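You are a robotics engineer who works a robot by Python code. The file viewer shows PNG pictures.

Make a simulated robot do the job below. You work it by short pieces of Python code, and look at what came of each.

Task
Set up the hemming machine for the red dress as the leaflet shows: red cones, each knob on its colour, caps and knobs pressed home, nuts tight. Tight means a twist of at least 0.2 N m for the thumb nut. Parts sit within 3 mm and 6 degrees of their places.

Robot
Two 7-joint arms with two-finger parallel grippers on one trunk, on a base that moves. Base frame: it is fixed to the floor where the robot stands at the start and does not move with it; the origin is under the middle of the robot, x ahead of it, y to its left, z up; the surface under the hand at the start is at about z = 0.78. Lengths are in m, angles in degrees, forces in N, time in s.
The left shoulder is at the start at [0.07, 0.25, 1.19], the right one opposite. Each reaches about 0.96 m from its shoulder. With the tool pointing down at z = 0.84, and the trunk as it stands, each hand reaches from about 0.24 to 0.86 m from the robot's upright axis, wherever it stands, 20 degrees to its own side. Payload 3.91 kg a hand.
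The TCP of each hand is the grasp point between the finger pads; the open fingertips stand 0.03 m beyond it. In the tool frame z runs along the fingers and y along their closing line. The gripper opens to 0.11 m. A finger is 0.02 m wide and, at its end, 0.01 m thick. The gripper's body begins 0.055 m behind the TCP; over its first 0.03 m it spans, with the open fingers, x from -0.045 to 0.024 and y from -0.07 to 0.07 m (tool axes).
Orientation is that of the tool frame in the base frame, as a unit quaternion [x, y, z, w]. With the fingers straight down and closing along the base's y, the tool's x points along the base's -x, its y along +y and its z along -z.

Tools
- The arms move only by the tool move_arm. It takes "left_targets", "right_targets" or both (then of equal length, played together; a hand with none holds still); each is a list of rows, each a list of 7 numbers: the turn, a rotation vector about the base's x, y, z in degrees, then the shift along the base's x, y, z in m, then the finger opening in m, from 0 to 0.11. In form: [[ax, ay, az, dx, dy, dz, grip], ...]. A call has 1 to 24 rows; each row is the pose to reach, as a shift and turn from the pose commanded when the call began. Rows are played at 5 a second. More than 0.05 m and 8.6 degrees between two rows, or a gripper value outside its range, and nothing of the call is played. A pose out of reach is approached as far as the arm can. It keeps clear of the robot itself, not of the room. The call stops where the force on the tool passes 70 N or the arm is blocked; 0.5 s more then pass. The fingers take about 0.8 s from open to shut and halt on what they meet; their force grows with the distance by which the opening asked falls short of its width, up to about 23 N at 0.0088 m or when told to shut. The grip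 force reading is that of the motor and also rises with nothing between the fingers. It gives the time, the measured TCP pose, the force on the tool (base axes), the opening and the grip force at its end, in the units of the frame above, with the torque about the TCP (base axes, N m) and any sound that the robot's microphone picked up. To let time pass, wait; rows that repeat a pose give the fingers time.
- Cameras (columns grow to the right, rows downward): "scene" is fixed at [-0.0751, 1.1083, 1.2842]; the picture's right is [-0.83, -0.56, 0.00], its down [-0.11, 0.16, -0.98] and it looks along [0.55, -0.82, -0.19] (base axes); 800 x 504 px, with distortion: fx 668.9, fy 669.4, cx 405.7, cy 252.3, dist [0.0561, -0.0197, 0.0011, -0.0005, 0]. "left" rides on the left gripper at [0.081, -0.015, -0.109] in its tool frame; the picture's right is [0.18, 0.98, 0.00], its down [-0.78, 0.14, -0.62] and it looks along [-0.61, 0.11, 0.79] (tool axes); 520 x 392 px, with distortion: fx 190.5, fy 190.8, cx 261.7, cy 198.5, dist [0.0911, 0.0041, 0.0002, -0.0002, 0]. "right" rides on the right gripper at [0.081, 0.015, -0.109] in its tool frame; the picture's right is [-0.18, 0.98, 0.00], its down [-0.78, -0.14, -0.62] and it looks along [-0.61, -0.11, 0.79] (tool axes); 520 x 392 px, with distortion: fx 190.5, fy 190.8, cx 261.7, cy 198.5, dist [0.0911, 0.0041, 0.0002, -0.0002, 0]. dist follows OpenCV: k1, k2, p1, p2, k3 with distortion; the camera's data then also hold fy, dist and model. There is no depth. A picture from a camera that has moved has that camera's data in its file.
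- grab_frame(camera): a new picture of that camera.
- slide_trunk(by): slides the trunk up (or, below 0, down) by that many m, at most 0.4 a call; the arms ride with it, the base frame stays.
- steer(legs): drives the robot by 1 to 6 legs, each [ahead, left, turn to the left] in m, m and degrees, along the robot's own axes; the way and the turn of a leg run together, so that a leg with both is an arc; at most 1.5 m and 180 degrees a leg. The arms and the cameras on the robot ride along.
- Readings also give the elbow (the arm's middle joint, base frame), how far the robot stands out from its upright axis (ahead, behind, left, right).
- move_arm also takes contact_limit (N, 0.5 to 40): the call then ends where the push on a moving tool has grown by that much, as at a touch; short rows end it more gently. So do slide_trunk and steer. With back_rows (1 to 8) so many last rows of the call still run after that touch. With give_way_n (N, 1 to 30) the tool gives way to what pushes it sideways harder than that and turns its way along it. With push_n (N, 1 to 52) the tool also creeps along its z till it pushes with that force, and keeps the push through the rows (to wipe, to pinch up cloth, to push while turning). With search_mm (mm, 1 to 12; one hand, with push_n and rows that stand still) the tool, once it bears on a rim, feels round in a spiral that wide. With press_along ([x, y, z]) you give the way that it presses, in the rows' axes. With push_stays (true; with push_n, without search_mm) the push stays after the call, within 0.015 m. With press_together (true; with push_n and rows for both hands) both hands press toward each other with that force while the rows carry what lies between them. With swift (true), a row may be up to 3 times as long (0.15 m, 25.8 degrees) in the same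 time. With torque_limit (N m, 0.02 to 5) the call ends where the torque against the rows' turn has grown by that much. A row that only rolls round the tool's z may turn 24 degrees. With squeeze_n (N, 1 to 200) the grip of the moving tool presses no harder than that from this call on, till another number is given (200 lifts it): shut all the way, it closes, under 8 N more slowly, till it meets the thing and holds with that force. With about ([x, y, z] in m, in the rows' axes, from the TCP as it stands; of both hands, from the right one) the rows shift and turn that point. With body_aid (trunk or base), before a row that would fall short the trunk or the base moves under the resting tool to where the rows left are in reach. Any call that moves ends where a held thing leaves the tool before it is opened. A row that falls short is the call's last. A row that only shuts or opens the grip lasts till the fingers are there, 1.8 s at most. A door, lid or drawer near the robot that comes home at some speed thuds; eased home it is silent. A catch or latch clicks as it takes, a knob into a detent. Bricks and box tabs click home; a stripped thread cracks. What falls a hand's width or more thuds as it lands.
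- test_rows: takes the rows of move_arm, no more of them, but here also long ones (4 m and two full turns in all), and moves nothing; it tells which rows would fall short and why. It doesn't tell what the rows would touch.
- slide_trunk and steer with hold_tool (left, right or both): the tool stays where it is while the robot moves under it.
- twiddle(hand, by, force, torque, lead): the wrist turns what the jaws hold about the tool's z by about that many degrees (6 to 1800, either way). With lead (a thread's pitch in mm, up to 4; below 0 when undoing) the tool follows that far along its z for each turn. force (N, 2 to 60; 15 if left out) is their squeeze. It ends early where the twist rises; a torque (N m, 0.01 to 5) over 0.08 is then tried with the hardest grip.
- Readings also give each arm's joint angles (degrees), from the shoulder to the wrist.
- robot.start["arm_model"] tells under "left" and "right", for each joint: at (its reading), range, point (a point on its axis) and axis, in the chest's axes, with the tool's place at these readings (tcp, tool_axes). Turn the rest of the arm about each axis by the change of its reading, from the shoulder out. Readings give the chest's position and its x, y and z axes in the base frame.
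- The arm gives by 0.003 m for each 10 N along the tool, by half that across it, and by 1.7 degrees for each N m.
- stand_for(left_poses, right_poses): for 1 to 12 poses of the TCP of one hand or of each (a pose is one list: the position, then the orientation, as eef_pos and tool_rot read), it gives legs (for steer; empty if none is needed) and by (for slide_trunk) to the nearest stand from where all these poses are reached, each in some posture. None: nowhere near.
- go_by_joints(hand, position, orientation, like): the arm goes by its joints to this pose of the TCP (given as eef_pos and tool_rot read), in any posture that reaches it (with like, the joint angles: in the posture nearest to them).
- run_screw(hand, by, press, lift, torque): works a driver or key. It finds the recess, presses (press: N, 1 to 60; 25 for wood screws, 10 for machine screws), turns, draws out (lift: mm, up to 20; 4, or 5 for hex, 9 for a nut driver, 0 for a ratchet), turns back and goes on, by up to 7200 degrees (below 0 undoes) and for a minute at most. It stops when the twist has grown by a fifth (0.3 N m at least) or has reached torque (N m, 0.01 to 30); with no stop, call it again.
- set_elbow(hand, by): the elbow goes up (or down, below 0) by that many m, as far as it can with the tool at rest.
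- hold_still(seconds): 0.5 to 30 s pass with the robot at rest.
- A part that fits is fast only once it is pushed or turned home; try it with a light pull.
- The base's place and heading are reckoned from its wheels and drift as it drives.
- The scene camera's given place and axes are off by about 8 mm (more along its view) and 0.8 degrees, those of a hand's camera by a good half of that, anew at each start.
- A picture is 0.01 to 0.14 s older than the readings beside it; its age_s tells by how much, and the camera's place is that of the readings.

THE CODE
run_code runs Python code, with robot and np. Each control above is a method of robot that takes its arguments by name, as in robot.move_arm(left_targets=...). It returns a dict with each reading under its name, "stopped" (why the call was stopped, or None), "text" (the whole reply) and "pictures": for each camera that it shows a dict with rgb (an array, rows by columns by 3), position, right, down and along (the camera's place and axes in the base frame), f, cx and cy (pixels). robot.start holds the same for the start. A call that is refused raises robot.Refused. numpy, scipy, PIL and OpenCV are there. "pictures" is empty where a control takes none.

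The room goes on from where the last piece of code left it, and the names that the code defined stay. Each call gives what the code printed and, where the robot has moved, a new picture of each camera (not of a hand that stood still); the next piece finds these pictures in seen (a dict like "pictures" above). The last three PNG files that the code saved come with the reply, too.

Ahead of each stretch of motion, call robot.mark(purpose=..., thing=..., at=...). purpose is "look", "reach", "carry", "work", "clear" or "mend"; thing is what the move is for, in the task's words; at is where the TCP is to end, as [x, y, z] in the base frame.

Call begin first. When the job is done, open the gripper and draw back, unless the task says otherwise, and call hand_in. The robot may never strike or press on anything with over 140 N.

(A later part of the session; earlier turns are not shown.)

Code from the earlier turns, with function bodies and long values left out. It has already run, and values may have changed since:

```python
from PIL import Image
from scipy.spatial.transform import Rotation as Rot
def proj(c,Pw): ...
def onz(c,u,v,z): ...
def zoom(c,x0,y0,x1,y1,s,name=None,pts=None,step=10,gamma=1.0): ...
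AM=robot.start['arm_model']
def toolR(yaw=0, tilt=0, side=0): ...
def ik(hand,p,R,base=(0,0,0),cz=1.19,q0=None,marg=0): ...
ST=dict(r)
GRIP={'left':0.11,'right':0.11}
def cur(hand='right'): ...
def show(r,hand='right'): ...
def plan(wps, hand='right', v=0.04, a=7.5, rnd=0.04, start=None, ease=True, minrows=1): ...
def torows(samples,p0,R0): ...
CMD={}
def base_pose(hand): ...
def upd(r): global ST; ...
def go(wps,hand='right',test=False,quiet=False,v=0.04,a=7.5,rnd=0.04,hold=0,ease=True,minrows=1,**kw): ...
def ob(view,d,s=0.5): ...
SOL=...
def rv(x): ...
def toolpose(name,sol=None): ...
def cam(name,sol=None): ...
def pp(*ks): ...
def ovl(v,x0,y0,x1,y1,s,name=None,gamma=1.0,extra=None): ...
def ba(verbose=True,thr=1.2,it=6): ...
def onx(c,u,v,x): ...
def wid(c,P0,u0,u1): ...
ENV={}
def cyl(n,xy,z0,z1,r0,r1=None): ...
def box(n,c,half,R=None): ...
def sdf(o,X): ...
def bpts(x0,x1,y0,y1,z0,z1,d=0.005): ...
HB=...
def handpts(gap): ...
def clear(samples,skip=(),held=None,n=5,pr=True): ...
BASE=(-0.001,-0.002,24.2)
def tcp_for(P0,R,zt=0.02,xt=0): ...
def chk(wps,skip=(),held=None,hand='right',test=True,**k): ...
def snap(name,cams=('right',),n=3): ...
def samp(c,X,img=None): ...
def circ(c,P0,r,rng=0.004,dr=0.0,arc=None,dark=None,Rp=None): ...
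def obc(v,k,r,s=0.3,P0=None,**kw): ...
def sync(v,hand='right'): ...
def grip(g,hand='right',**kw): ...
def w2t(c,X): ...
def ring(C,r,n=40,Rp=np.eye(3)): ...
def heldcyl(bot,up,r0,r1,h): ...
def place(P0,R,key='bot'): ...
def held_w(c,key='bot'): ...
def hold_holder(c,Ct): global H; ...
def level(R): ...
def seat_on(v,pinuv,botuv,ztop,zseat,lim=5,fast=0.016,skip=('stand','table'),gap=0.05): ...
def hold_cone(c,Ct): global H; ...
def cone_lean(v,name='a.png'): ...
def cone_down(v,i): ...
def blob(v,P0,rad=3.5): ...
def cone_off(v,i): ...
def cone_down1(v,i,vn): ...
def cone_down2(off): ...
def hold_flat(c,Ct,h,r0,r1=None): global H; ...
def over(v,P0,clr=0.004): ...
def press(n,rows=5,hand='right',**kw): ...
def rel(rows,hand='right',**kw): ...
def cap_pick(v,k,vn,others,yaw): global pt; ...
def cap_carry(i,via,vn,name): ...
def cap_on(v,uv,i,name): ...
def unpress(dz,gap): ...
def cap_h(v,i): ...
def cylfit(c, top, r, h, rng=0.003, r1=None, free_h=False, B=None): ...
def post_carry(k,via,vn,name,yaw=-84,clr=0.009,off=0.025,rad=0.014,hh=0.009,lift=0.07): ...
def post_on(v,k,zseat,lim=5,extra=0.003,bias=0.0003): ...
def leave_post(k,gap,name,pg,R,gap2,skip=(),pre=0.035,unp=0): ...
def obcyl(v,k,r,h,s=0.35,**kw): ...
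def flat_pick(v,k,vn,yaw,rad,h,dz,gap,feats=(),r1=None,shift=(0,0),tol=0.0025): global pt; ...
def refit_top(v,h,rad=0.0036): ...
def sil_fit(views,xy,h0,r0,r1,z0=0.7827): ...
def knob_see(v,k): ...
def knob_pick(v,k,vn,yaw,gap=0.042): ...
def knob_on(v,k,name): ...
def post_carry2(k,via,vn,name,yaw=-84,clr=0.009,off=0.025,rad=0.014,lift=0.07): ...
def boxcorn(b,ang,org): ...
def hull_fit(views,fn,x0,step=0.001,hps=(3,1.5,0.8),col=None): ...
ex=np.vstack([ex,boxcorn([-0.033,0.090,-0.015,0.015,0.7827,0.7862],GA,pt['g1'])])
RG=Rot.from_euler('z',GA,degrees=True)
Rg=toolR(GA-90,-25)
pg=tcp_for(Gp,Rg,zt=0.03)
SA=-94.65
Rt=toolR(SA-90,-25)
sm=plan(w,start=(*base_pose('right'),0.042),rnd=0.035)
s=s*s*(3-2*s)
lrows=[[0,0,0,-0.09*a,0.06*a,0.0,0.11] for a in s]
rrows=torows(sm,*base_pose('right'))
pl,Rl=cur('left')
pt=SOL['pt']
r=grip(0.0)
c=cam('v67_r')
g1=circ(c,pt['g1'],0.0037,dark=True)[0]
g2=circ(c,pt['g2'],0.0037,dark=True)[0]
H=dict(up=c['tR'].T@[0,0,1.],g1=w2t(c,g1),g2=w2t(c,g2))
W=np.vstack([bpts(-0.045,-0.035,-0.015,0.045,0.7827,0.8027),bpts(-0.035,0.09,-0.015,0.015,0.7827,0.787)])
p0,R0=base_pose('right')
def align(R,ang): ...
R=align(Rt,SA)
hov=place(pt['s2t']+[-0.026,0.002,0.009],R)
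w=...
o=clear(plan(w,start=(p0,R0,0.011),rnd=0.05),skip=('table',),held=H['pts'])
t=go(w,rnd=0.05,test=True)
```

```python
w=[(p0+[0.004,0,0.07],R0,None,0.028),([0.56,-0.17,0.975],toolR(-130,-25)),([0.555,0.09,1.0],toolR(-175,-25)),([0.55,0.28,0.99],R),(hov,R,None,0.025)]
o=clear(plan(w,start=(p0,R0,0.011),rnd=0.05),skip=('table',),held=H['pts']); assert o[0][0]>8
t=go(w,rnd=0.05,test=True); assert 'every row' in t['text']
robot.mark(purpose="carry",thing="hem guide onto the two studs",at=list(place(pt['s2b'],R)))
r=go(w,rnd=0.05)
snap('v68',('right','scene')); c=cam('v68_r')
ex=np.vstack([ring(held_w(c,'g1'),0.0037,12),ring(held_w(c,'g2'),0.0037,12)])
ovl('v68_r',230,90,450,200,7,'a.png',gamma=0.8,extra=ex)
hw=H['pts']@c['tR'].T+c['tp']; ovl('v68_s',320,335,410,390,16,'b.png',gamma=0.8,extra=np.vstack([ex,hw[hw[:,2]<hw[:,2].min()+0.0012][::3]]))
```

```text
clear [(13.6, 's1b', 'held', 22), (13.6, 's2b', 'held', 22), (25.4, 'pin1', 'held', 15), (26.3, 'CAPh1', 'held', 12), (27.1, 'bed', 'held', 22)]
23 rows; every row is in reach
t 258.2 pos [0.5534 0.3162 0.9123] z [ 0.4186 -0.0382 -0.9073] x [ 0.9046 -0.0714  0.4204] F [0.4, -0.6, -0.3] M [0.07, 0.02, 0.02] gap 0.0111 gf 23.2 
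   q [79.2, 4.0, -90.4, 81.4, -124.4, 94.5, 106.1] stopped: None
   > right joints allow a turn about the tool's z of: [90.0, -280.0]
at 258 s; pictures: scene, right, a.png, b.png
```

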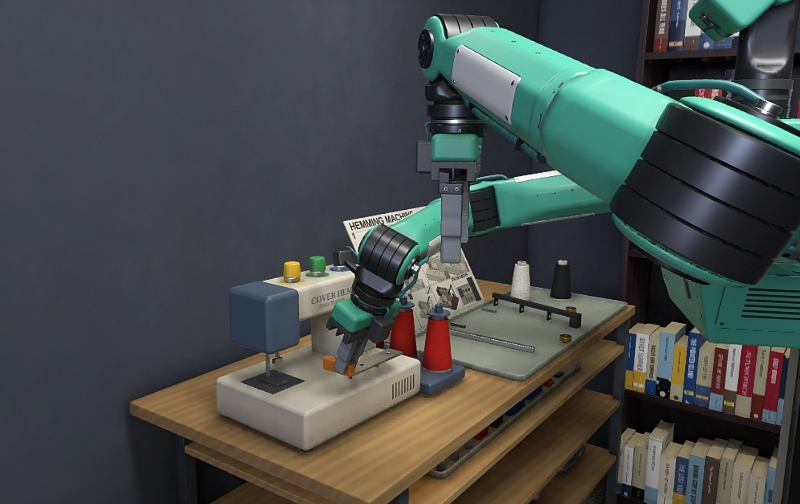

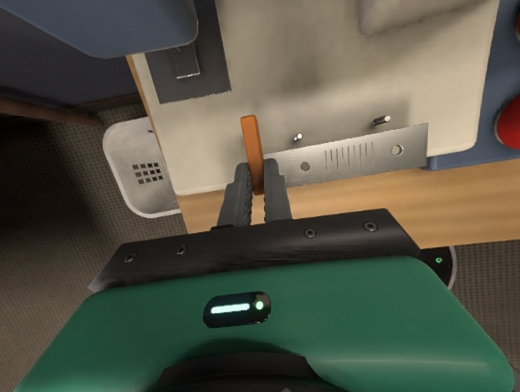

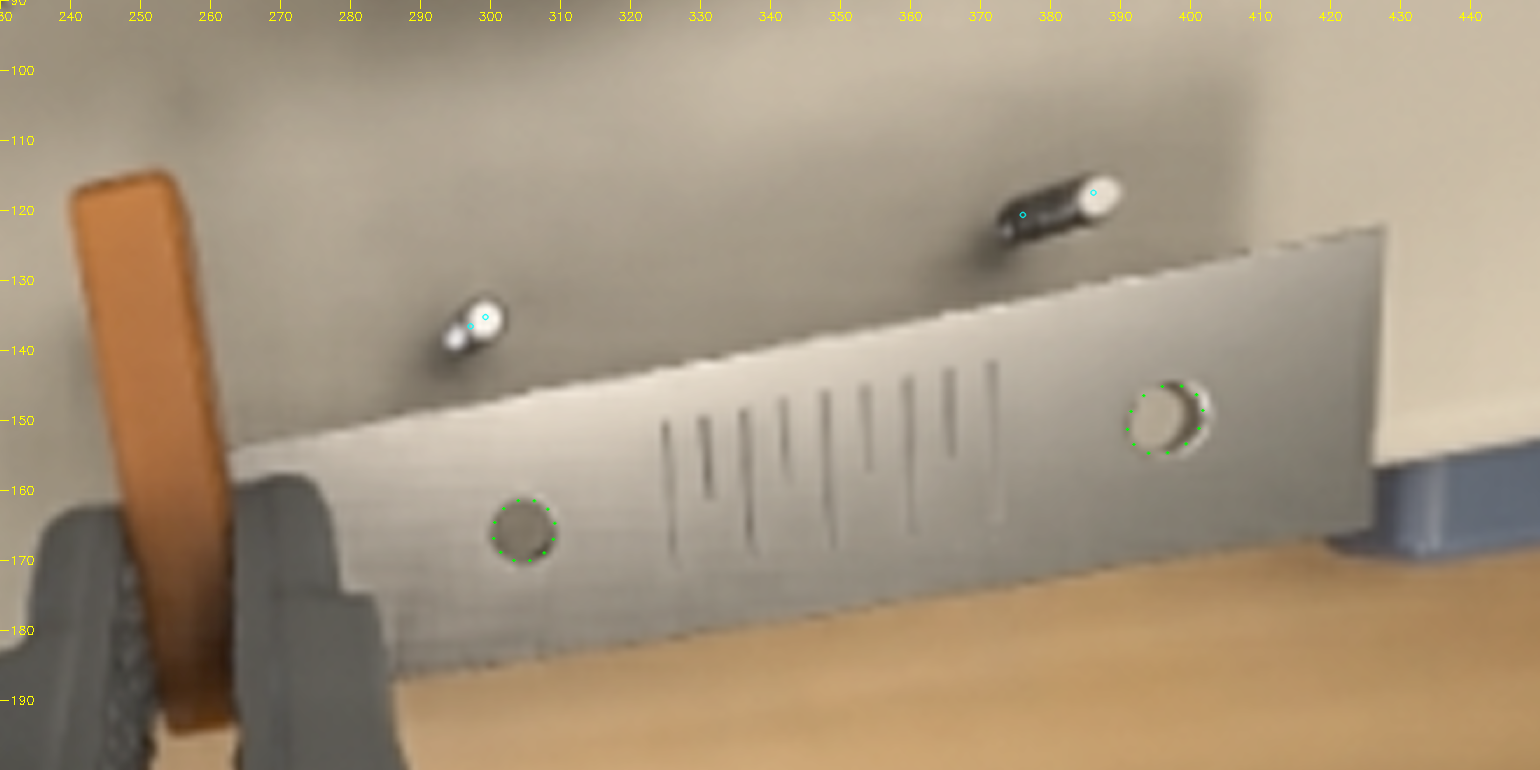

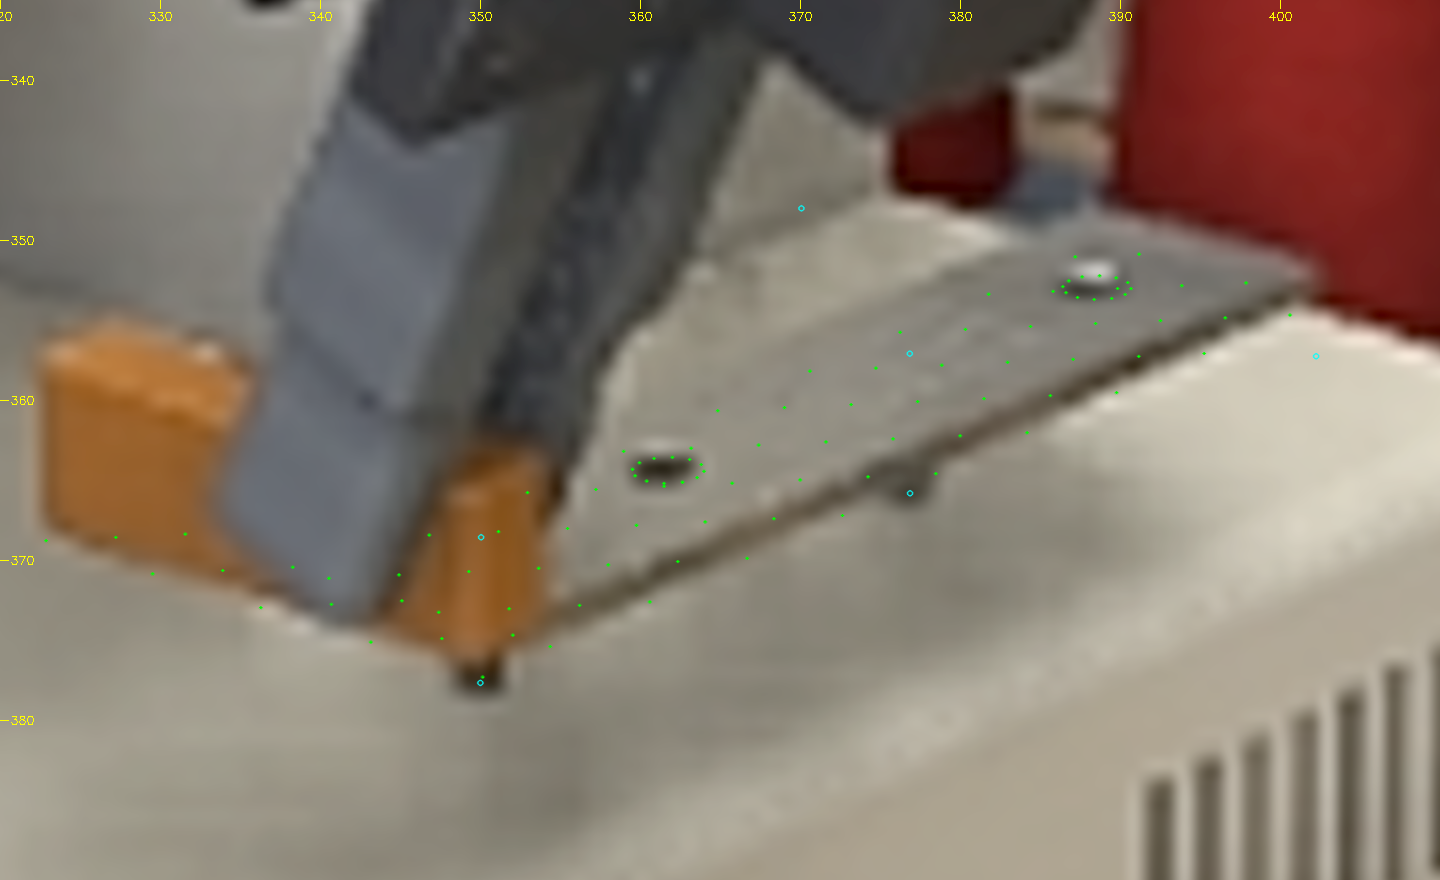

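```python
import inspect
ob('v68_r',{'s2t':(299.3,135.6),'s1t':(387.0,118.0),'s2b':(296,137.7,1.0),'s1b':(374.8,121.7,1.0)})
ba(False); pt=SOL['pt']
for k in ('s1t','s2t','s1b','s2b'): print(k,np.round(pt[k],4),np.round(proj(cam('v68_r'),pt[k]),1))
p,R=toolpose('v68_r'); print(p, cur()[0], (Rot.from_matrix(R)*cur()[1].inv()).as_rotvec(degrees=True))
for k in ('g1','g2'): print(k,np.round(p+R@H[k],4))
print(np.round(R@H['up'],4))
d=pt['s2t']-pt['s1t']; print(np.degrees(np.arctan2(d[1],d[0])),np.linalg.norm(d))
```

```text
v68_r rms 0.67 [('s1b', [1.2, -0.5]), ('s2b', [1.1, -0.6])]
s1t [0.5798 0.2039 0.8656] [[386.5 118. ]]
s2t [0.5853 0.2736 0.8655] [[299.3 135.7]]
s1b [0.5799 0.2037 0.849 ] [[376.  121.2]]
s2b [0.5854 0.2737 0.8491] [[297.1 137.1]]
[0.5537 0.3163 0.9118] [0.5534 0.3162 0.9123] [0.0116 0.0927 0.0962]
g1 [0.5598 0.2755 0.8787]
g2 [0.5542 0.2057 0.8787]
[0.0089 0.0033 1.    ]
85.46798777055092 0.06990855846411344
at 258 s; pictures: none, as the robot has not moved
```

```python
sync('v68_r')
p0,R0=base_pose('right')
Rg=align(R0,-94.53)
mid_s=(pt['s1t']+pt['s2t'])/2
H['gm']=(H['g1']+H['g2'])/2+(H['bot']-H['g1'])
print((Rg*R0.inv()).as_rotvec(degrees=True))
pS=place([mid_s[0],mid_s[1],0.849],Rg,'gm'); print(pS)
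pH=pS+[0,0,0.0164+0.004]
print(pH-p0)
clear([(pS,Rg,0.011),(pH,Rg,0.011),(pS,Rg,0.026)])
robot.mark(purpose='carry',thing='hem guide',at=[float(x) for x in pS])
r=go([(pH+[-0.004,0,0.002],Rg,0.0,0.014),(pH,Rg,0.0,0.006)],rnd=0.006,contact_limit=6)
snap('v69',['right'])
c=cam('v69_r')
ex=np.array([c['tp']+c['tR']@H[k] for k in('g1','g2')])
ovl('v69_r',240,60,460,220,5,'a.png',extra=ex)
```

```text
[ 0.1889 -0.5088  0.0727]
[0.5788 0.3143 0.8865]
[ 0.0252 -0.002  -0.0049]
clear [(8.3, 'bed', 'fing', 2), (12.9, 's2b', 'fing', 2), (26.3, 'arm', 'cam', 0), (29.6, 'head', 'cam', 0), (52.0, 'KY', 'cam', 0)]
t 259.7 pos [0.579  0.3131 0.9065] z [ 0.4227 -0.0345 -0.9056] x [ 0.9027 -0.0722  0.4241] F [-0.9, -1.1, -0.8] M [0.04, -0.03, 0.01] gap 0.0111 gf 23.2 
   q [79.1, 4.8, -90.6, 78.8, -125.0, 92.3, 103.6] stopped: None
   > right joints allow a turn about the tool's z of: [90.0, -280.0]
at 260 s; pictures: scene, right, a.png
```

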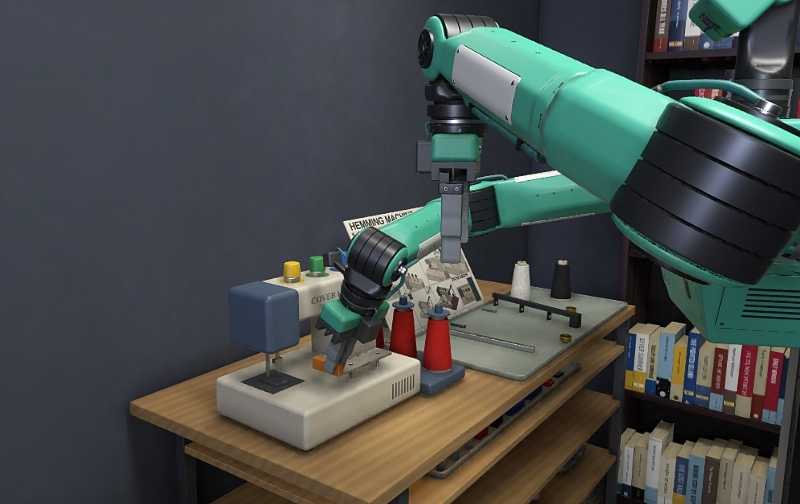

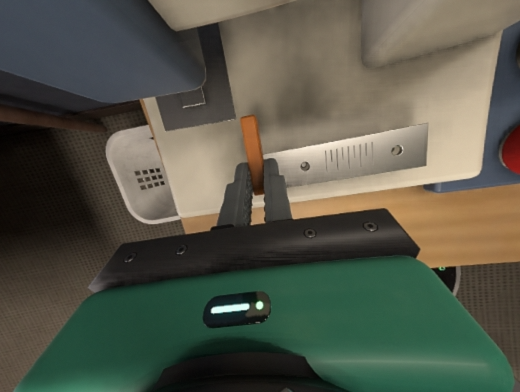

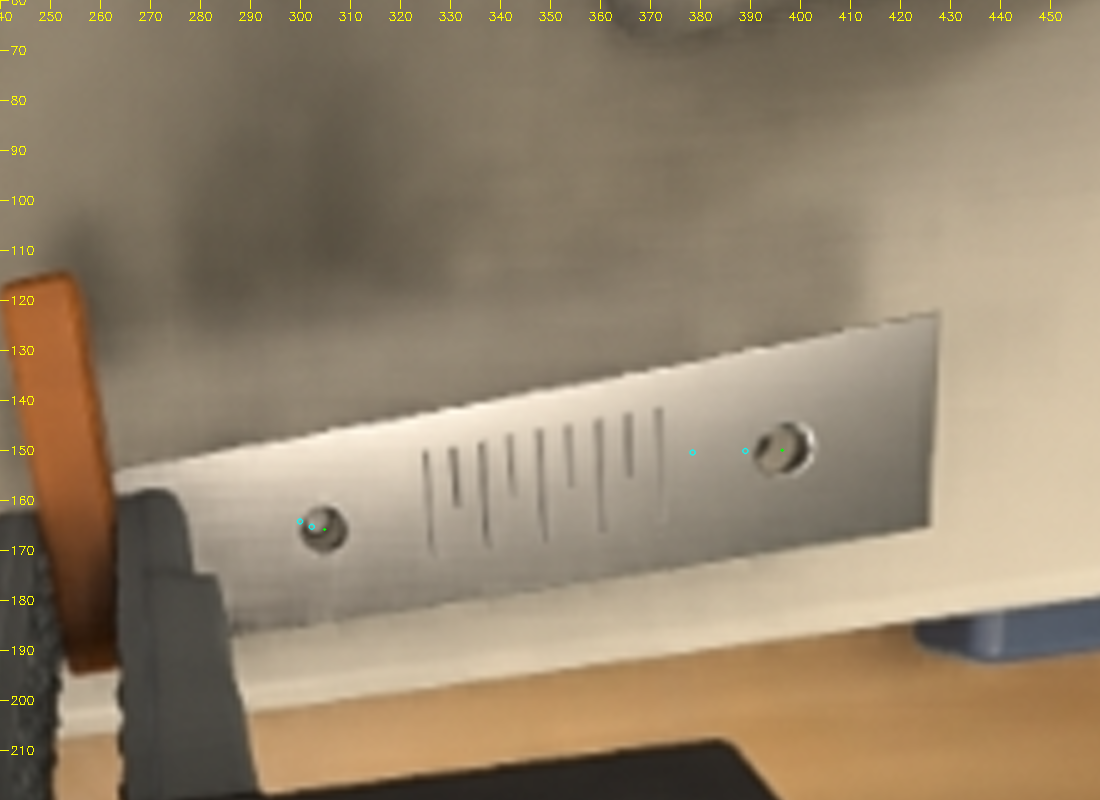

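```python
c=cam('v69_r')
a=zoom(c,292,152,318,178,22); b=zoom(c,382,136,408,162,22)
Image.fromarray(np.hstack([a,b])).save('a.png')
a=zoom(cam('v68_r'),140,20,260,140,5); b=zoom(c,140,20,260,140,5)
Image.fromarray(np.hstack([a,b])).save('b.png')
for k in('g1','g2'): print(k,np.round(c['tp']+c['tR']@H[k],4))
print(proj(c,pt['s2t']),proj(c,pt['s1t']), cur()[0], CMD['right'][0])
```

```text
g1 [0.5851 0.2725 0.8733]
g2 [0.5794 0.2027 0.8731]
[[302.2696 165.2519]] [[388.9784 150.1057]] [0.579  0.3131 0.9065] [0.5788 0.3143 0.9069]
at 260 s; pictures: a.png, b.png
```

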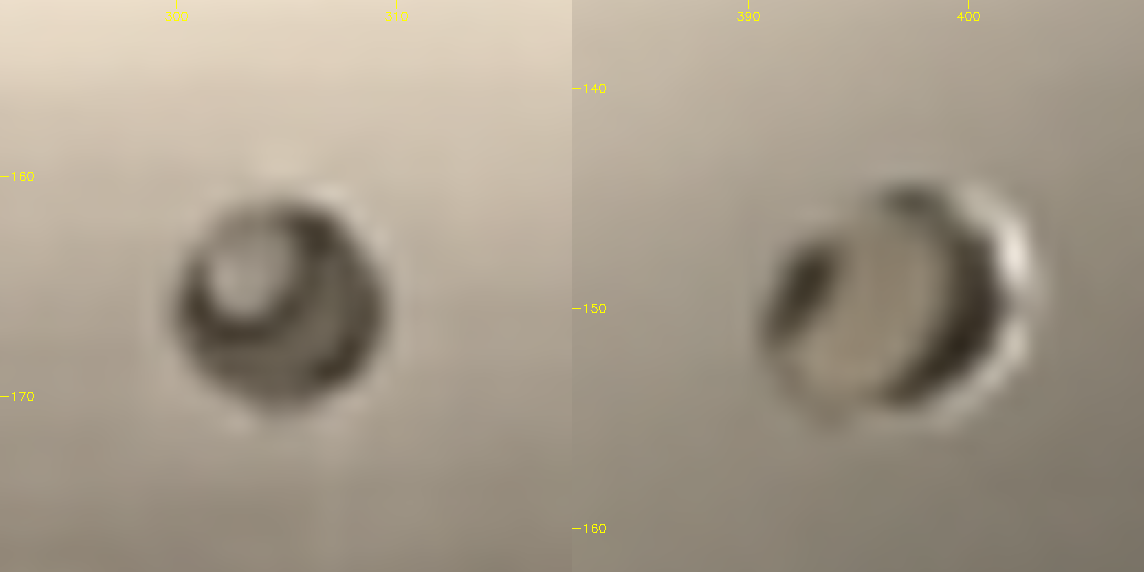

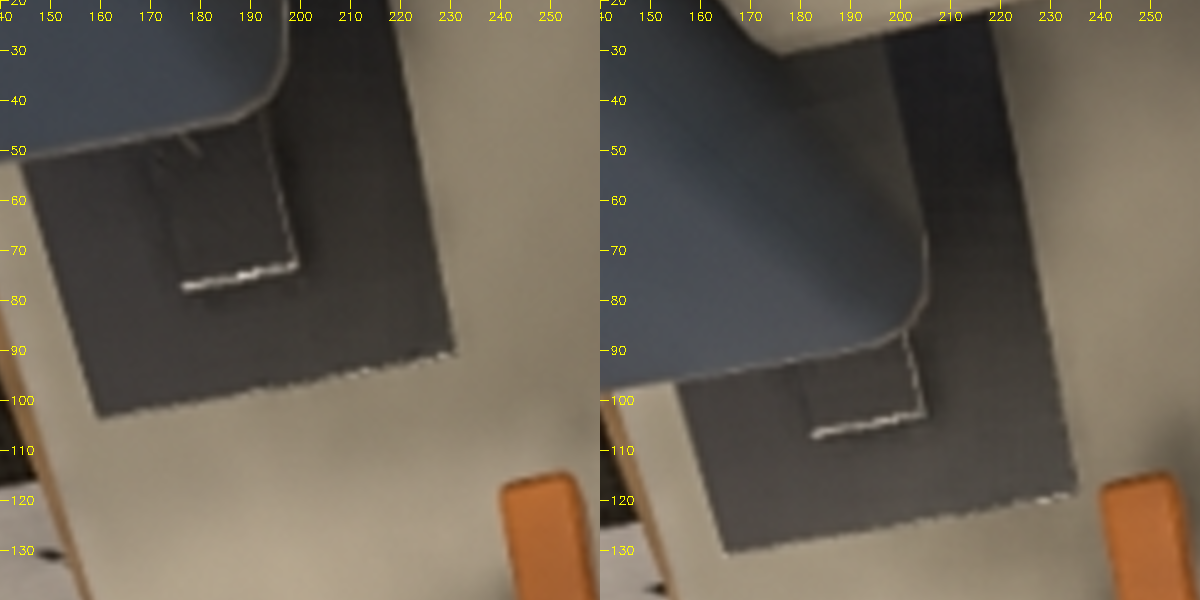

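```python
c8,c9=cam('v68_r'),cam('v69_r')
for a,b in (((159.6,103.7),(165.0,130.6)),((231.2,90.6),(235.6,118.6)),((199.3,73.3),(205.2,103.0))):
    for z in (0.85,0.856):
        A=onz(c8,*a,z); B=onz(c9,*b,z); print(z,np.round(A,4),np.round((B-A)*1000,2))
print(np.round((onz(c9,303.2,164.4,0.8655)-pt['s2t'])*1000,2), np.round((onz(c9,390,148.8,0.8655)-pt['s1t'])*1000,2))
print(np.round(onz(c9,304.8,165.8,0.8733)-(c9['tp']+c9['tR']@H['g1']),4), np.round(onz(c9,396.9,149.9,0.8731)-(c9['tp']+c9['tR']@H['g2']),4))
```

```text
0.85 [0.6452 0.3934 0.85  ] [ 1.39 -0.97  0.  ]
0.856 [0.6431 0.3905 0.856 ] [ 2.05 -1.12  0.  ]
0.85 [0.6396 0.3245 0.85  ] [ 1.14 -0.94  0.  ]
0.856 [0.6377 0.3236 0.856 ] [ 1.81 -1.04  0.  ]
0.85 [0.6593 0.3485 0.85  ] [ 0.6  -1.42  0.  ]
0.856 [0.6568 0.347  0.856 ] [ 1.27 -1.52  0.  ]
[ 0.54 -0.93  0.04] [ 0.83 -0.85 -0.07]
[-0.  0. -0.] [-0.0001 -0.0003  0.    ]
at 260 s; pictures: none, as the robot has not moved
```

```python
p0,R0=base_pose('right')
p1=p0+[0.0009,0.0002,-0.002]
r=go([(p1,R0,0.0,0.002),(p1+[0,0,-0.008],R0,0.0,0.003),(p1+[0,0,-0.0205],R0,0.0,0.004)],rnd=0.001,contact_limit=5)
snap('v70',['right'])
ovl('v70_r',240,60,460,220,5,'a.png')
```

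```text
t 262.4 pos [0.5798 0.3149 0.8849] z [ 0.4246 -0.0326 -0.9048] x [ 0.9019 -0.0726  0.4258] F [-0.6, 0.3, 1.0] M [-0.02, -0.04, 0.05] gap 0.0111 gf 23.0 
   q [77.6, 4.5, -91.6, 77.7, -126.3, 90.6, 103.7] stopped: stopped in row 9 (right hand): the force on the tool changed by as much as was asked; the commanded pose now lies on the row's line, as far along as the tool got
   > right joints allow a turn about the tool's z of: [90.0, -280.0]
   > stopped in row 9 (right hand): the force on the tool changed by as much as was asked; the commanded pose now lies on the row's line, as far along as the tool got
at 262 s; pictures: scene, right, a.png
```

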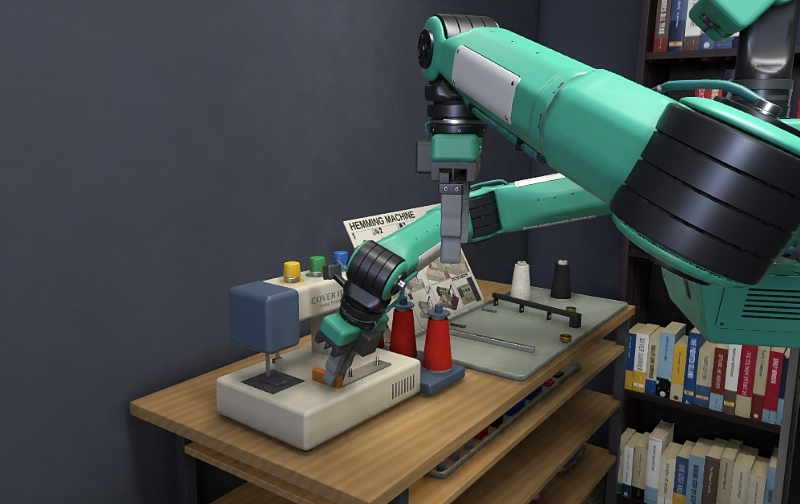

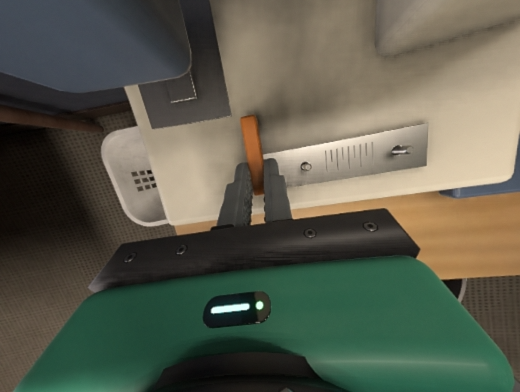

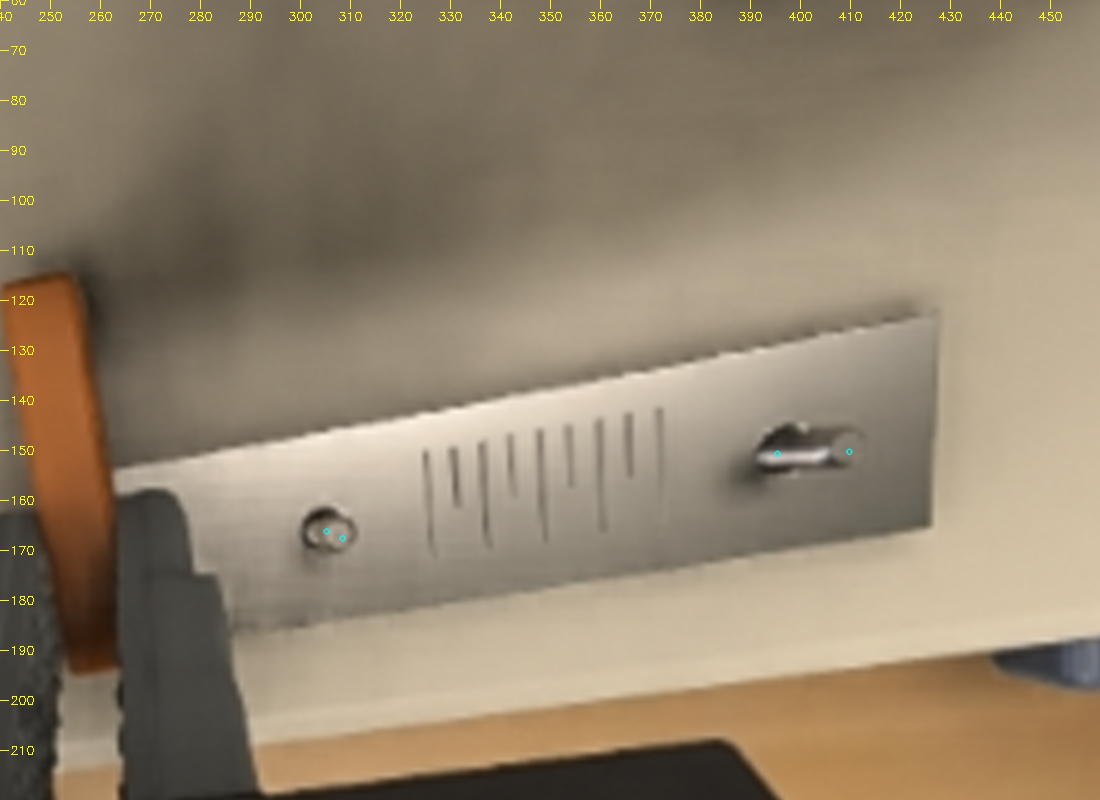

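```python
for k,o in ENV.items(): print(k,o)
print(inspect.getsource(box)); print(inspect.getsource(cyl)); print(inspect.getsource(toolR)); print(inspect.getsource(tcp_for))
for k,X in HB.items(): print(k,np.round(X.min(0),3),np.round(X.max(0),3))
for s in('s1t','s2t'):
    print(s)
    for yaw in range(-120,121,15):
        R=toolR(yaw-4.7,0); p=np.r_[pt[s][:2],0.888]
        print(yaw,clear([(p,R,0.035)],skip=('bed','s1b','s2b'),pr=False,n=3))
```

```text
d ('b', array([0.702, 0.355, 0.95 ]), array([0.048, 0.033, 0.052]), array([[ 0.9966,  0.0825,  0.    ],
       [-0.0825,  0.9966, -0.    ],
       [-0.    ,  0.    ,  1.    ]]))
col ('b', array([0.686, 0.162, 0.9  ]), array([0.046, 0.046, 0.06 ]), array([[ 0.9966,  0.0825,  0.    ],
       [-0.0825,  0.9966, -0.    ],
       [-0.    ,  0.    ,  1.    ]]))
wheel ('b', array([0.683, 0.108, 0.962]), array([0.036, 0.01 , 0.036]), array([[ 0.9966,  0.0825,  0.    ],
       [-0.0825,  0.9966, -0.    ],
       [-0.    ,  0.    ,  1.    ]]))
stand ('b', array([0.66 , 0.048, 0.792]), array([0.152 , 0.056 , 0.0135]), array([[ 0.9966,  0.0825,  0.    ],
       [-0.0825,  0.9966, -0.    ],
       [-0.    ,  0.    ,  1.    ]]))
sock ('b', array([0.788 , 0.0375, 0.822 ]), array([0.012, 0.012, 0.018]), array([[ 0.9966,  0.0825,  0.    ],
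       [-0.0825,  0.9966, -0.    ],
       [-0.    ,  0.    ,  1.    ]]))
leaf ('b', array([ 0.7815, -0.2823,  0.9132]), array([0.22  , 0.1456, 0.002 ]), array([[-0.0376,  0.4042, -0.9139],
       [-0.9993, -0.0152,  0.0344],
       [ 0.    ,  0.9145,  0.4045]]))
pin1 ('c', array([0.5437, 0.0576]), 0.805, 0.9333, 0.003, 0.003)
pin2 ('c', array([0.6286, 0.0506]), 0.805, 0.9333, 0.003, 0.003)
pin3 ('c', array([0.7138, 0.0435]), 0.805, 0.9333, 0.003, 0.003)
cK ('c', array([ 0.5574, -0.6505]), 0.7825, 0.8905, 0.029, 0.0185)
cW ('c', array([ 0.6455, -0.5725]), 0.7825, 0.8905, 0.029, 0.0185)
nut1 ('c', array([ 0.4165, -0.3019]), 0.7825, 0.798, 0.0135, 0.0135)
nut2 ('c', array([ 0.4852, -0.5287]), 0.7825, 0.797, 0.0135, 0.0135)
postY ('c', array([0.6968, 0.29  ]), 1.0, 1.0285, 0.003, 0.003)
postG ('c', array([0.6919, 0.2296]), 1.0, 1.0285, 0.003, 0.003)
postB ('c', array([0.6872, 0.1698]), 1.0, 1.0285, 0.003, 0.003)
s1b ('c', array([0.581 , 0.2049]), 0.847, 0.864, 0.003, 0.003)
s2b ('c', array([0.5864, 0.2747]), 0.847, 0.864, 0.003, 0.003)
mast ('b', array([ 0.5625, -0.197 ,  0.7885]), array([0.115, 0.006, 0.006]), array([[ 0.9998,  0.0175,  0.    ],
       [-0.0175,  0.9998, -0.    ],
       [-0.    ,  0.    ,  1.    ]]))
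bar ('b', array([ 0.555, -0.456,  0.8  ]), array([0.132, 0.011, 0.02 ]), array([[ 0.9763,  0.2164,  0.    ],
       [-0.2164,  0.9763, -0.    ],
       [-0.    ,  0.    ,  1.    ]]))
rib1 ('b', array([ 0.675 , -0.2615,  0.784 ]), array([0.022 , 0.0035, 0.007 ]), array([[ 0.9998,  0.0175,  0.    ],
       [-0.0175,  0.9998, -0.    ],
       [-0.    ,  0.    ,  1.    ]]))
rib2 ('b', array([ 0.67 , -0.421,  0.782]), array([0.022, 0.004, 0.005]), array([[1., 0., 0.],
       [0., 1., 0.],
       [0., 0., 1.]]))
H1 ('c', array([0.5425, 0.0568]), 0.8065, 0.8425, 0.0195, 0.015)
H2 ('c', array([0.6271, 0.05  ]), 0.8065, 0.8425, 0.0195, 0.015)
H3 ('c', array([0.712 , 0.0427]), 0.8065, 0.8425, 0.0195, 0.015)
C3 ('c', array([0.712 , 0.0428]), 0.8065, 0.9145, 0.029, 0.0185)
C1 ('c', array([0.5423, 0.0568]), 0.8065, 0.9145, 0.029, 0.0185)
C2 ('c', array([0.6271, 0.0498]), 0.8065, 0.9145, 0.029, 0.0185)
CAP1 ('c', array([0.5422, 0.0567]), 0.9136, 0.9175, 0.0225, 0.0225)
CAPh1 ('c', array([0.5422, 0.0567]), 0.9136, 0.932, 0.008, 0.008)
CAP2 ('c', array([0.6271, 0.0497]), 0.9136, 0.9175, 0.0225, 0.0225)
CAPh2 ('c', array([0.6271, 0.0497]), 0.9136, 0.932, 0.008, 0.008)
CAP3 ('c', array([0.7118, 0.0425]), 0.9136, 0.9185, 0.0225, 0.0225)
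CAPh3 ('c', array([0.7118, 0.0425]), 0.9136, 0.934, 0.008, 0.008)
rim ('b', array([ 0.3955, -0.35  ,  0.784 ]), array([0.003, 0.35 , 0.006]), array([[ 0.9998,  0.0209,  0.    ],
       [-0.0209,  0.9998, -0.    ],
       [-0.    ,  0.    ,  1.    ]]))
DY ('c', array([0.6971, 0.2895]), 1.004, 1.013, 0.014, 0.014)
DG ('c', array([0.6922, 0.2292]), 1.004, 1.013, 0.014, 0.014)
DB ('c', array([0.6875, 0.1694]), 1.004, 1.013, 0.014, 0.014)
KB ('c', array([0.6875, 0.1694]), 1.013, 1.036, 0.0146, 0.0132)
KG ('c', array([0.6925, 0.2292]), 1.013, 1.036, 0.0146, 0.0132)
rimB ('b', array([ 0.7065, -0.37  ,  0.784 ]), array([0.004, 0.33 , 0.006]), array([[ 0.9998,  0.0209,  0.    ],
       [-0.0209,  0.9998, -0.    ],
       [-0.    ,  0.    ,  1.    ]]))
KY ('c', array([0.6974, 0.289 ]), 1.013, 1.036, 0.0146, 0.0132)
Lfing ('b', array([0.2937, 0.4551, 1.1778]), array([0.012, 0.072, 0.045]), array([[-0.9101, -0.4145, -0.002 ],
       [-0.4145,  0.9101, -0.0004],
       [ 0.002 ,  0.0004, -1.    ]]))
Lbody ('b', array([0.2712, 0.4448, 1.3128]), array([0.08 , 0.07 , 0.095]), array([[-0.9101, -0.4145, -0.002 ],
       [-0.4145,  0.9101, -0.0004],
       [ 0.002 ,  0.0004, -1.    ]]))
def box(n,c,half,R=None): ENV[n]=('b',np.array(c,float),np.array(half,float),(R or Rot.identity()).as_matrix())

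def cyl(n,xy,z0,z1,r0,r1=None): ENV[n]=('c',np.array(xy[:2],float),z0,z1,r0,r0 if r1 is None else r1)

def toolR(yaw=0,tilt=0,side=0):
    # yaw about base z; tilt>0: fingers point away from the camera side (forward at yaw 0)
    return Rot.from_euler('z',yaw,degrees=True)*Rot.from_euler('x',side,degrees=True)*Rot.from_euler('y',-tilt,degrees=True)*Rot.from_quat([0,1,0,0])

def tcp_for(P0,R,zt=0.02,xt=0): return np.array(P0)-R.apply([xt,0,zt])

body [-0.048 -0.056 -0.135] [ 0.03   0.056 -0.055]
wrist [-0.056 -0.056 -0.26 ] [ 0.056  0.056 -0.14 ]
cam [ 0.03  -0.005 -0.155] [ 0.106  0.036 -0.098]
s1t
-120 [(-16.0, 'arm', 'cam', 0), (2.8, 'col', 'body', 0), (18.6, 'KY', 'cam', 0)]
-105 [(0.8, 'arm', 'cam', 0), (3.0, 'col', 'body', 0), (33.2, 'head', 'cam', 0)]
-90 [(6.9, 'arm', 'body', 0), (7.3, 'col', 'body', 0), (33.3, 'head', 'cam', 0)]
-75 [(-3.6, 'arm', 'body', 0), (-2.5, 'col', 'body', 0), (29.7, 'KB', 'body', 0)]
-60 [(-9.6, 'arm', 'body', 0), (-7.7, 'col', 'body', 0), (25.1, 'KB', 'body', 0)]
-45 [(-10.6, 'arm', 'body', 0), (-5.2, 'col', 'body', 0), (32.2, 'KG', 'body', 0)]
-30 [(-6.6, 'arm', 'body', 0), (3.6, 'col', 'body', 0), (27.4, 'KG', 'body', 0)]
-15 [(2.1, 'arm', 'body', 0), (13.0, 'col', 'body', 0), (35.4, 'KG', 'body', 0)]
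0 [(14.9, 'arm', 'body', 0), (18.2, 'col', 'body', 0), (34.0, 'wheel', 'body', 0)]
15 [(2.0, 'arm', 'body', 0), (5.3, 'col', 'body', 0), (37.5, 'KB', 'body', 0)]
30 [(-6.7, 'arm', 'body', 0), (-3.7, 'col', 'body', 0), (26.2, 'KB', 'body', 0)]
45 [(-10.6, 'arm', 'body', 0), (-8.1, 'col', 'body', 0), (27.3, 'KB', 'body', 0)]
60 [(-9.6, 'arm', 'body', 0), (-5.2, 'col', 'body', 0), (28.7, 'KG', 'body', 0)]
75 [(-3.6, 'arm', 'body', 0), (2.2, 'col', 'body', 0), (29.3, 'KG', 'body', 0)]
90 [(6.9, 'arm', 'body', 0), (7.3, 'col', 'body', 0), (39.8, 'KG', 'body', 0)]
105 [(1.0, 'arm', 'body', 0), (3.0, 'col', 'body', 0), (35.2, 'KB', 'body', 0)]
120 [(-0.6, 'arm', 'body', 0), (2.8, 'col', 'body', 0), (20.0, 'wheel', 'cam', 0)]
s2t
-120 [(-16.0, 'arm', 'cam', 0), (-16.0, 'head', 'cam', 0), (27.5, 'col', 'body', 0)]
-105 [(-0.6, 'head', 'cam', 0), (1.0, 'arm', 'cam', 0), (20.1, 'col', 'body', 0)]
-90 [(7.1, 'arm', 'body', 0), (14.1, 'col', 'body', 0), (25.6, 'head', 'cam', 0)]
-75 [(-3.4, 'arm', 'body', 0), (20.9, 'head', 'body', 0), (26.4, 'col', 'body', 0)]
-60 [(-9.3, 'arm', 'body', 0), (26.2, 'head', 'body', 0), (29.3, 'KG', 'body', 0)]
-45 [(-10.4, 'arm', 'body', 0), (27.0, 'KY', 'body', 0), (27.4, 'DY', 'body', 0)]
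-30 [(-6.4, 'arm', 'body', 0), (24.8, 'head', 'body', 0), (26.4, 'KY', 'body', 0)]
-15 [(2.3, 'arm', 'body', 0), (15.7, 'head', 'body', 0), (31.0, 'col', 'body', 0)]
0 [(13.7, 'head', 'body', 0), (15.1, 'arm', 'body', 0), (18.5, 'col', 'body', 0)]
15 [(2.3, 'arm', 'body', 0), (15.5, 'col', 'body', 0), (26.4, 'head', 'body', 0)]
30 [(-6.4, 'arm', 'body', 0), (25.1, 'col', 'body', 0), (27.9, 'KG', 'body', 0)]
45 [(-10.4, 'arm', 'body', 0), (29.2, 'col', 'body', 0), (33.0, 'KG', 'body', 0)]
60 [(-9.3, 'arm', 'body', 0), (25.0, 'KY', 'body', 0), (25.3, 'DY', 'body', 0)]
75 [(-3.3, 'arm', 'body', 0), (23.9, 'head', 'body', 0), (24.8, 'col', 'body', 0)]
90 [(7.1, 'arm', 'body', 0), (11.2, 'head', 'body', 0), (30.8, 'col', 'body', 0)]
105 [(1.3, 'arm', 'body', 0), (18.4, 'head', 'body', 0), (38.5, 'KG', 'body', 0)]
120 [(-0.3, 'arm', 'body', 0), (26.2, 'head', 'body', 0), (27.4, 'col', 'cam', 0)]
at 262 s; pictures: none, as the robot has not moved
```

```python
print({k:ENV[k] for k in ('arm','bed')})
c=cam('v70_r'); ob('v70_r',{'s1t':(409.5,149.6),'s2t':(307.8,166.6)})
print([ (j['range']) for j in robot.start['arm_model']['right']['joints']] if 'joints' in robot.start['arm_model']['right'] else robot.start['arm_model']['right'].keys())
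```

```text
{'arm': ('b', array([0.693, 0.251, 0.972]), array([0.046, 0.137, 0.03 ]), array([[ 0.9966,  0.0825,  0.    ],
       [-0.0825,  0.9966, -0.    ],
       [-0.    ,  0.    ,  1.    ]])), 'bed': ('b', array([0.649, 0.262, 0.81 ]), array([0.103, 0.142, 0.037]), array([[ 0.9966,  0.0825,  0.    ],
       [-0.0825,  0.9966, -0.    ],
       [-0.    ,  0.    ,  1.    ]]))}
dict_keys(['at', 'range', 'point', 'axis', 'slides', 'tcp', 'tool_axes'])
at 262 s; pictures: none, as the robot has not moved
```

```python
print(AM['right']['range'])
Rm=Rot.from_euler('z',-4.55,degrees=True)
# placed guide
gp=c['tR']@H['pts'].T; gp=gp.T+c['tp']; print(gp.min(0),gp.max(0))
box('plate',[mid_s[0]+0.0006,mid_s[1]+0.008,0.851],[0.015,0.064,0.002],Rm)
box('fence',[0.6035,0.3125,0.859],[0.031,0.0065,0.011],Rm)
q=np.array(ST['right_joints']) if 'right_joints' in ST else None
print([k for k in ST.keys()])
q0=np.array([77.6, 4.5, -91.6, 77.7, -126.3, 90.6, 103.7])
for tilt in(-20,-25,-30):
  for s in('s1t','s2t'):
    print(tilt,s)
    for yaw in (-95,-110,-125,-155,-185,-215,-230,-245,-260):
        R=toolR(yaw,tilt); p=tcp_for(np.r_[pt[s][:2],0.8635],R,0.025)
        qq,e=ik('right',p,R,BASE,q0=q0)
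        print('  ',yaw,np.round(qq),round(e,1),clear([(p,R,0.036)],skip=('bed','s1b','s2b','plate'),pr=False,n=2))
```

```text
[[-66.0, 170.0], [-23.0, 147.0], [-147.0, 147.0], [2.0, 144.0], [-164.0, 164.0], [-115.0, 115.0], [-172.0, 172.0]]
[0.5643 0.1834 0.8476] [0.6345 0.3203 0.8676]
['stopped', 'text', 't', 'left_eef_pos', 'left_tool_rot', 'left_ft_force', 'left_moment', 'left_finger_gap', 'left_grip_force', 'left_joint angles', 'left_elbow', 'right_eef_pos', 'right_tool_rot', 'right_ft_force', 'right_moment', 'right_finger_gap', 'right_grip_force', 'right_joint angles', 'right_elbow', "right joints allow a turn about the tool's z of", 'trunk travel left (down, up)', 'robot x, y, heading', 'stands out', 'chest position', 'chest axes', 'stopped in row 9 (right hand)', 'pictures']
-20 s1t
   -95 [  76.   32.  -91.   98. -105.   64.    7.] 0.0 [(6.9, 'arm', 'body', 0), (7.3, 'col', 'body', 0)]
   -110 [  77.   31.  -92.  100. -111.   65.   26.] 0.0 [(10.2, 'arm', 'body', 0), (10.5, 'col', 'body', 0)]
   -125 [  78.   30.  -94.  101. -116.   68.   46.] 0.0 [(12.5, 'arm', 'cam', 0), (17.3, 'col', 'body', 0)]
   -155 [  78.   25.  -93.  101. -122.   79.   79.] 0.0 [(10.7, 'arm', 'cam', 0), (33.6, 'KB', 'cam', 0)]
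   -185 [  76.   20.  -91.   96. -123.   91.  106.] 0.0 [(14.4, 'arm', 'cam', 0), (38.4, 'KB', 'cam', 0)]
   -215 [  73.   15.  -86.   88. -121.  102.  131.] 0.0 [(18.1, 'arm', 'cam', 0), (40.4, 'col', 'fing', 0)]
   -230 [  72.   13.  -84.   84. -119.  106.  143.] 0.0 [(24.9, 'arm', 'cam', 0), (35.9, 'col', 'fing', 0)]
   -245 [  71.   11.  -81.   79. -118.  109.  154.] 0.0 [(16.7, 'arm', 'body', 0), (25.5, 'col', 'body', 0)]
   -260 [  70.   10.  -79.   75. -116.  112.  166.] 0.0 [(10.0, 'arm', 'body', 0), (11.9, 'col', 'body', 0)]
-20 s2t
   -95 [  80.   22.  -94.   87. -101.   62.    6.] 0.0 [(7.2, 'arm', 'body', 0), (7.8, 'col', 'body', 0)]
   -110 [  76.   21.  -90.   89. -111.   67.   25.] 0.0 [(10.4, 'arm', 'body', 0), (17.6, 'fence', 'fing', 0)]
   -125 [  77.   20.  -92.   90. -115.   69.   44.] 0.0 [(10.7, 'fence', 'fing', 0), (12.6, 'arm', 'cam', 0)]
   -155 [  77.   15.  -92.   89. -121.   79.   76.] 0.0 [(4.1, 'fence', 'fing', 0), (10.8, 'arm', 'cam', 0)]
   -185 [  76.   10.  -90.   83. -123.   90.  103.] 0.0 [(5.6, 'fence', 'fing', 0), (14.5, 'arm', 'cam', 0)]
   -215 [  74.    5.  -86.   74. -122.  100.  127.] 0.0 [(3.4, 'fence', 'fing', 0), (18.2, 'arm', 'cam', 0)]
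   -230 [  73.    2.  -84.   69. -120.  104.  138.] 0.0 [(5.3, 'fence', 'fing', 0), (25.1, 'arm', 'cam', 0)]
   -245 [  73.    0.  -81.   63. -119.  107.  150.] 0.0 [(6.4, 'fence', 'fing', 0), (16.9, 'arm', 'body', 0)]
   -260 [  71.   -2.  -78.   59. -119.  110.  161.] 0.0 [(10.2, 'arm', 'body', 0), (11.1, 'fence', 'fing', 0)]
-25 s1t
   -95 [  74.   34.  -89.  100. -107.   60.    6.] 0.0 [(7.0, 'arm', 'body', 0), (7.3, 'col', 'body', 0)]
   -110 [  78.   33.  -94.  103. -114.   59.   29.] 0.0 [(12.1, 'arm', 'body', 0), (12.4, 'col', 'body', 0)]
   -125 [  79.   31.  -97.  104. -121.   63.   50.] 0.0 [(19.6, 'arm', 'cam', 0), (21.0, 'col', 'body', 0)]
   -155 [  78.   26.  -96.  103. -128.   78.   83.] 0.0 [(19.0, 'arm', 'cam', 0), (40.1, 'col', 'fing', 0)]
   -185 [  76.   19.  -93.   97. -127.   93.  109.] 0.0 [(25.9, 'arm', 'cam', 0), (52.1, 'KB', 'cam', 0)]
   -215 [  74.   13.  -88.   88. -124.  104.  132.] 0.0 [(29.7, 'arm', 'cam', 0), (40.3, 'col', 'fing', 0)]
   -230 [  74.   11.  -88.   82. -120.  108.  144.] 0.0 [(31.6, 'arm', 'body', 0), (35.8, 'col', 'fing', 0)]
   -245 [  71.    9.  -83.   77. -119.  112.  154.] 0.0 [(20.3, 'arm', 'body', 0), (32.4, 'col', 'fing', 0)]
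   -260 [  70.    7.  -80.   72. -117.  115.  166.] 0.0 [(11.8, 'arm', 'body', 0), (17.7, 'col', 'body', 0)]
-25 s2t
   -95 [  78.   24.  -93.   89. -103.   57.    7.] 0.0 [(7.2, 'arm', 'body', 0), (7.8, 'col', 'body', 0)]
   -110 [  77.   23.  -92.   92. -114.   61.   28.] 0.0 [(12.3, 'arm', 'body', 0), (17.5, 'fence', 'fing', 0)]
   -125 [  78.   22.  -95.   94. -120.   64.   48.] 0.0 [(10.7, 'fence', 'fing', 0), (19.7, 'arm', 'cam', 0)]
   -155 [  78.   16.  -95.   92. -126.   77.   81.] 0.0 [(4.1, 'fence', 'fing', 0), (19.1, 'arm', 'cam', 0)]
   -185 [  76.    9.  -92.   84. -127.   91.  106.] 0.0 [(4.4, 'fence', 'fing', 0), (26.1, 'arm', 'cam', 0)]
   -215 [  75.    3.  -88.   73. -124.  102.  128.] 0.0 [(2.8, 'fence', 'fing', 0), (29.9, 'arm', 'cam', 0)]
   -230 [  74.    0.  -86.   67. -123.  106.  139.] 0.0 [(4.2, 'fence', 'fing', 0), (31.8, 'head', 'body', 0)]
   -245 [  73.   -2.  -83.   60. -121.  110.  149.] 0.0 [(4.7, 'fence', 'fing', 0), (20.5, 'arm', 'body', 0)]
   -260 [  73.   -4.  -81.   54. -118.  112.  160.] 0.0 [(9.6, 'fence', 'fing', 0), (12.1, 'arm', 'body', 0)]
-30 s1t
   -95 [  74.   36.  -90.  101. -108.   54.    6.] 0.0 [(7.0, 'arm', 'body', 0), (7.4, 'col', 'body', 0)]
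   -110 [  79.   35.  -98.  105. -118.   53.   32.] 0.0 [(14.0, 'arm', 'body', 0), (14.3, 'col', 'body', 0)]
   -125 [  80.   33. -100.  107. -127.   59.   54.] 0.0 [(24.2, 'arm', 'body', 0), (24.6, 'col', 'body', 0)]
   -155 [  79.   26.  -98.  106. -134.   77.   87.] 0.0 [(28.2, 'arm', 'cam', 0), (40.1, 'CAP1', 'body', 0)]
   -185 [  76.   18.  -95.   99. -132.   94.  112.] 0.0 [(38.8, 'arm', 'cam', 0), (52.6, 'col', 'fing', 0)]
   -215 [  74.   12.  -90.   87. -127.  107.  133.] 0.0 [(40.3, 'col', 'fing', 0), (41.5, 'arm', 'cam', 0)]
   -230 [  75.    9.  -91.   81. -120.  110.  145.] 0.0 [(35.8, 'col', 'fing', 0), (36.7, 'arm', 'body', 0)]
   -245 [  72.    7.  -86.   75. -120.  115.  154.] 0.0 [(23.8, 'arm', 'body', 0), (33.4, 'col', 'fing', 0)]
   -260 [  74.    5.  -87.   68. -112.  115.  166.] 0.0 [(13.6, 'arm', 'body', 0), (24.3, 'col', 'body', 0)]
-30 s2t
   -95 [  79.   26.  -96.   92. -104.   50.    8.] 0.0 [(7.2, 'arm', 'body', 0), (7.8, 'col', 'body', 0)]
   -110 [  78.   25.  -95.   95. -117.   54.   31.] 0.0 [(14.2, 'arm', 'body', 0), (17.5, 'fence', 'fing', 0)]
   -125 [  79.   23.  -98.   96. -125.   59.   53.] 0.0 [(10.6, 'fence', 'fing', 0), (24.5, 'arm', 'body', 0)]
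   -155 [  79.   16.  -97.   94. -132.   76.   85.] 0.0 [(4.1, 'fence', 'fing', 0), (28.3, 'arm', 'cam', 0)]
   -185 [  77.    9.  -94.   86. -131.   92.  109.] 0.0 [(3.3, 'fence', 'fing', 0), (39.0, 'arm', 'cam', 0)]
   -215 [  75.    1.  -90.   73. -127.  104.  129.] 0.0 [(2.1, 'fence', 'fing', 0), (41.7, 'arm', 'cam', 0)]
   -230 [  74.   -2.  -88.   65. -125.  109.  139.] 0.0 [(2.7, 'fence', 'fing', 0), (35.6, 'head', 'body', 0)]
   -245 [  73.   -5.  -85.   57. -122.  112.  148.] 0.0 [(3.0, 'fence', 'fing', 0), (24.1, 'arm', 'body', 0)]
   -260 [  73.   -8.  -82.   49. -120.  114.  158.] 0.0 [(8.2, 'fence', 'fing', 0), (13.9, 'arm', 'body', 0)]
at 262 s; pictures: none, as the robot has not moved
```

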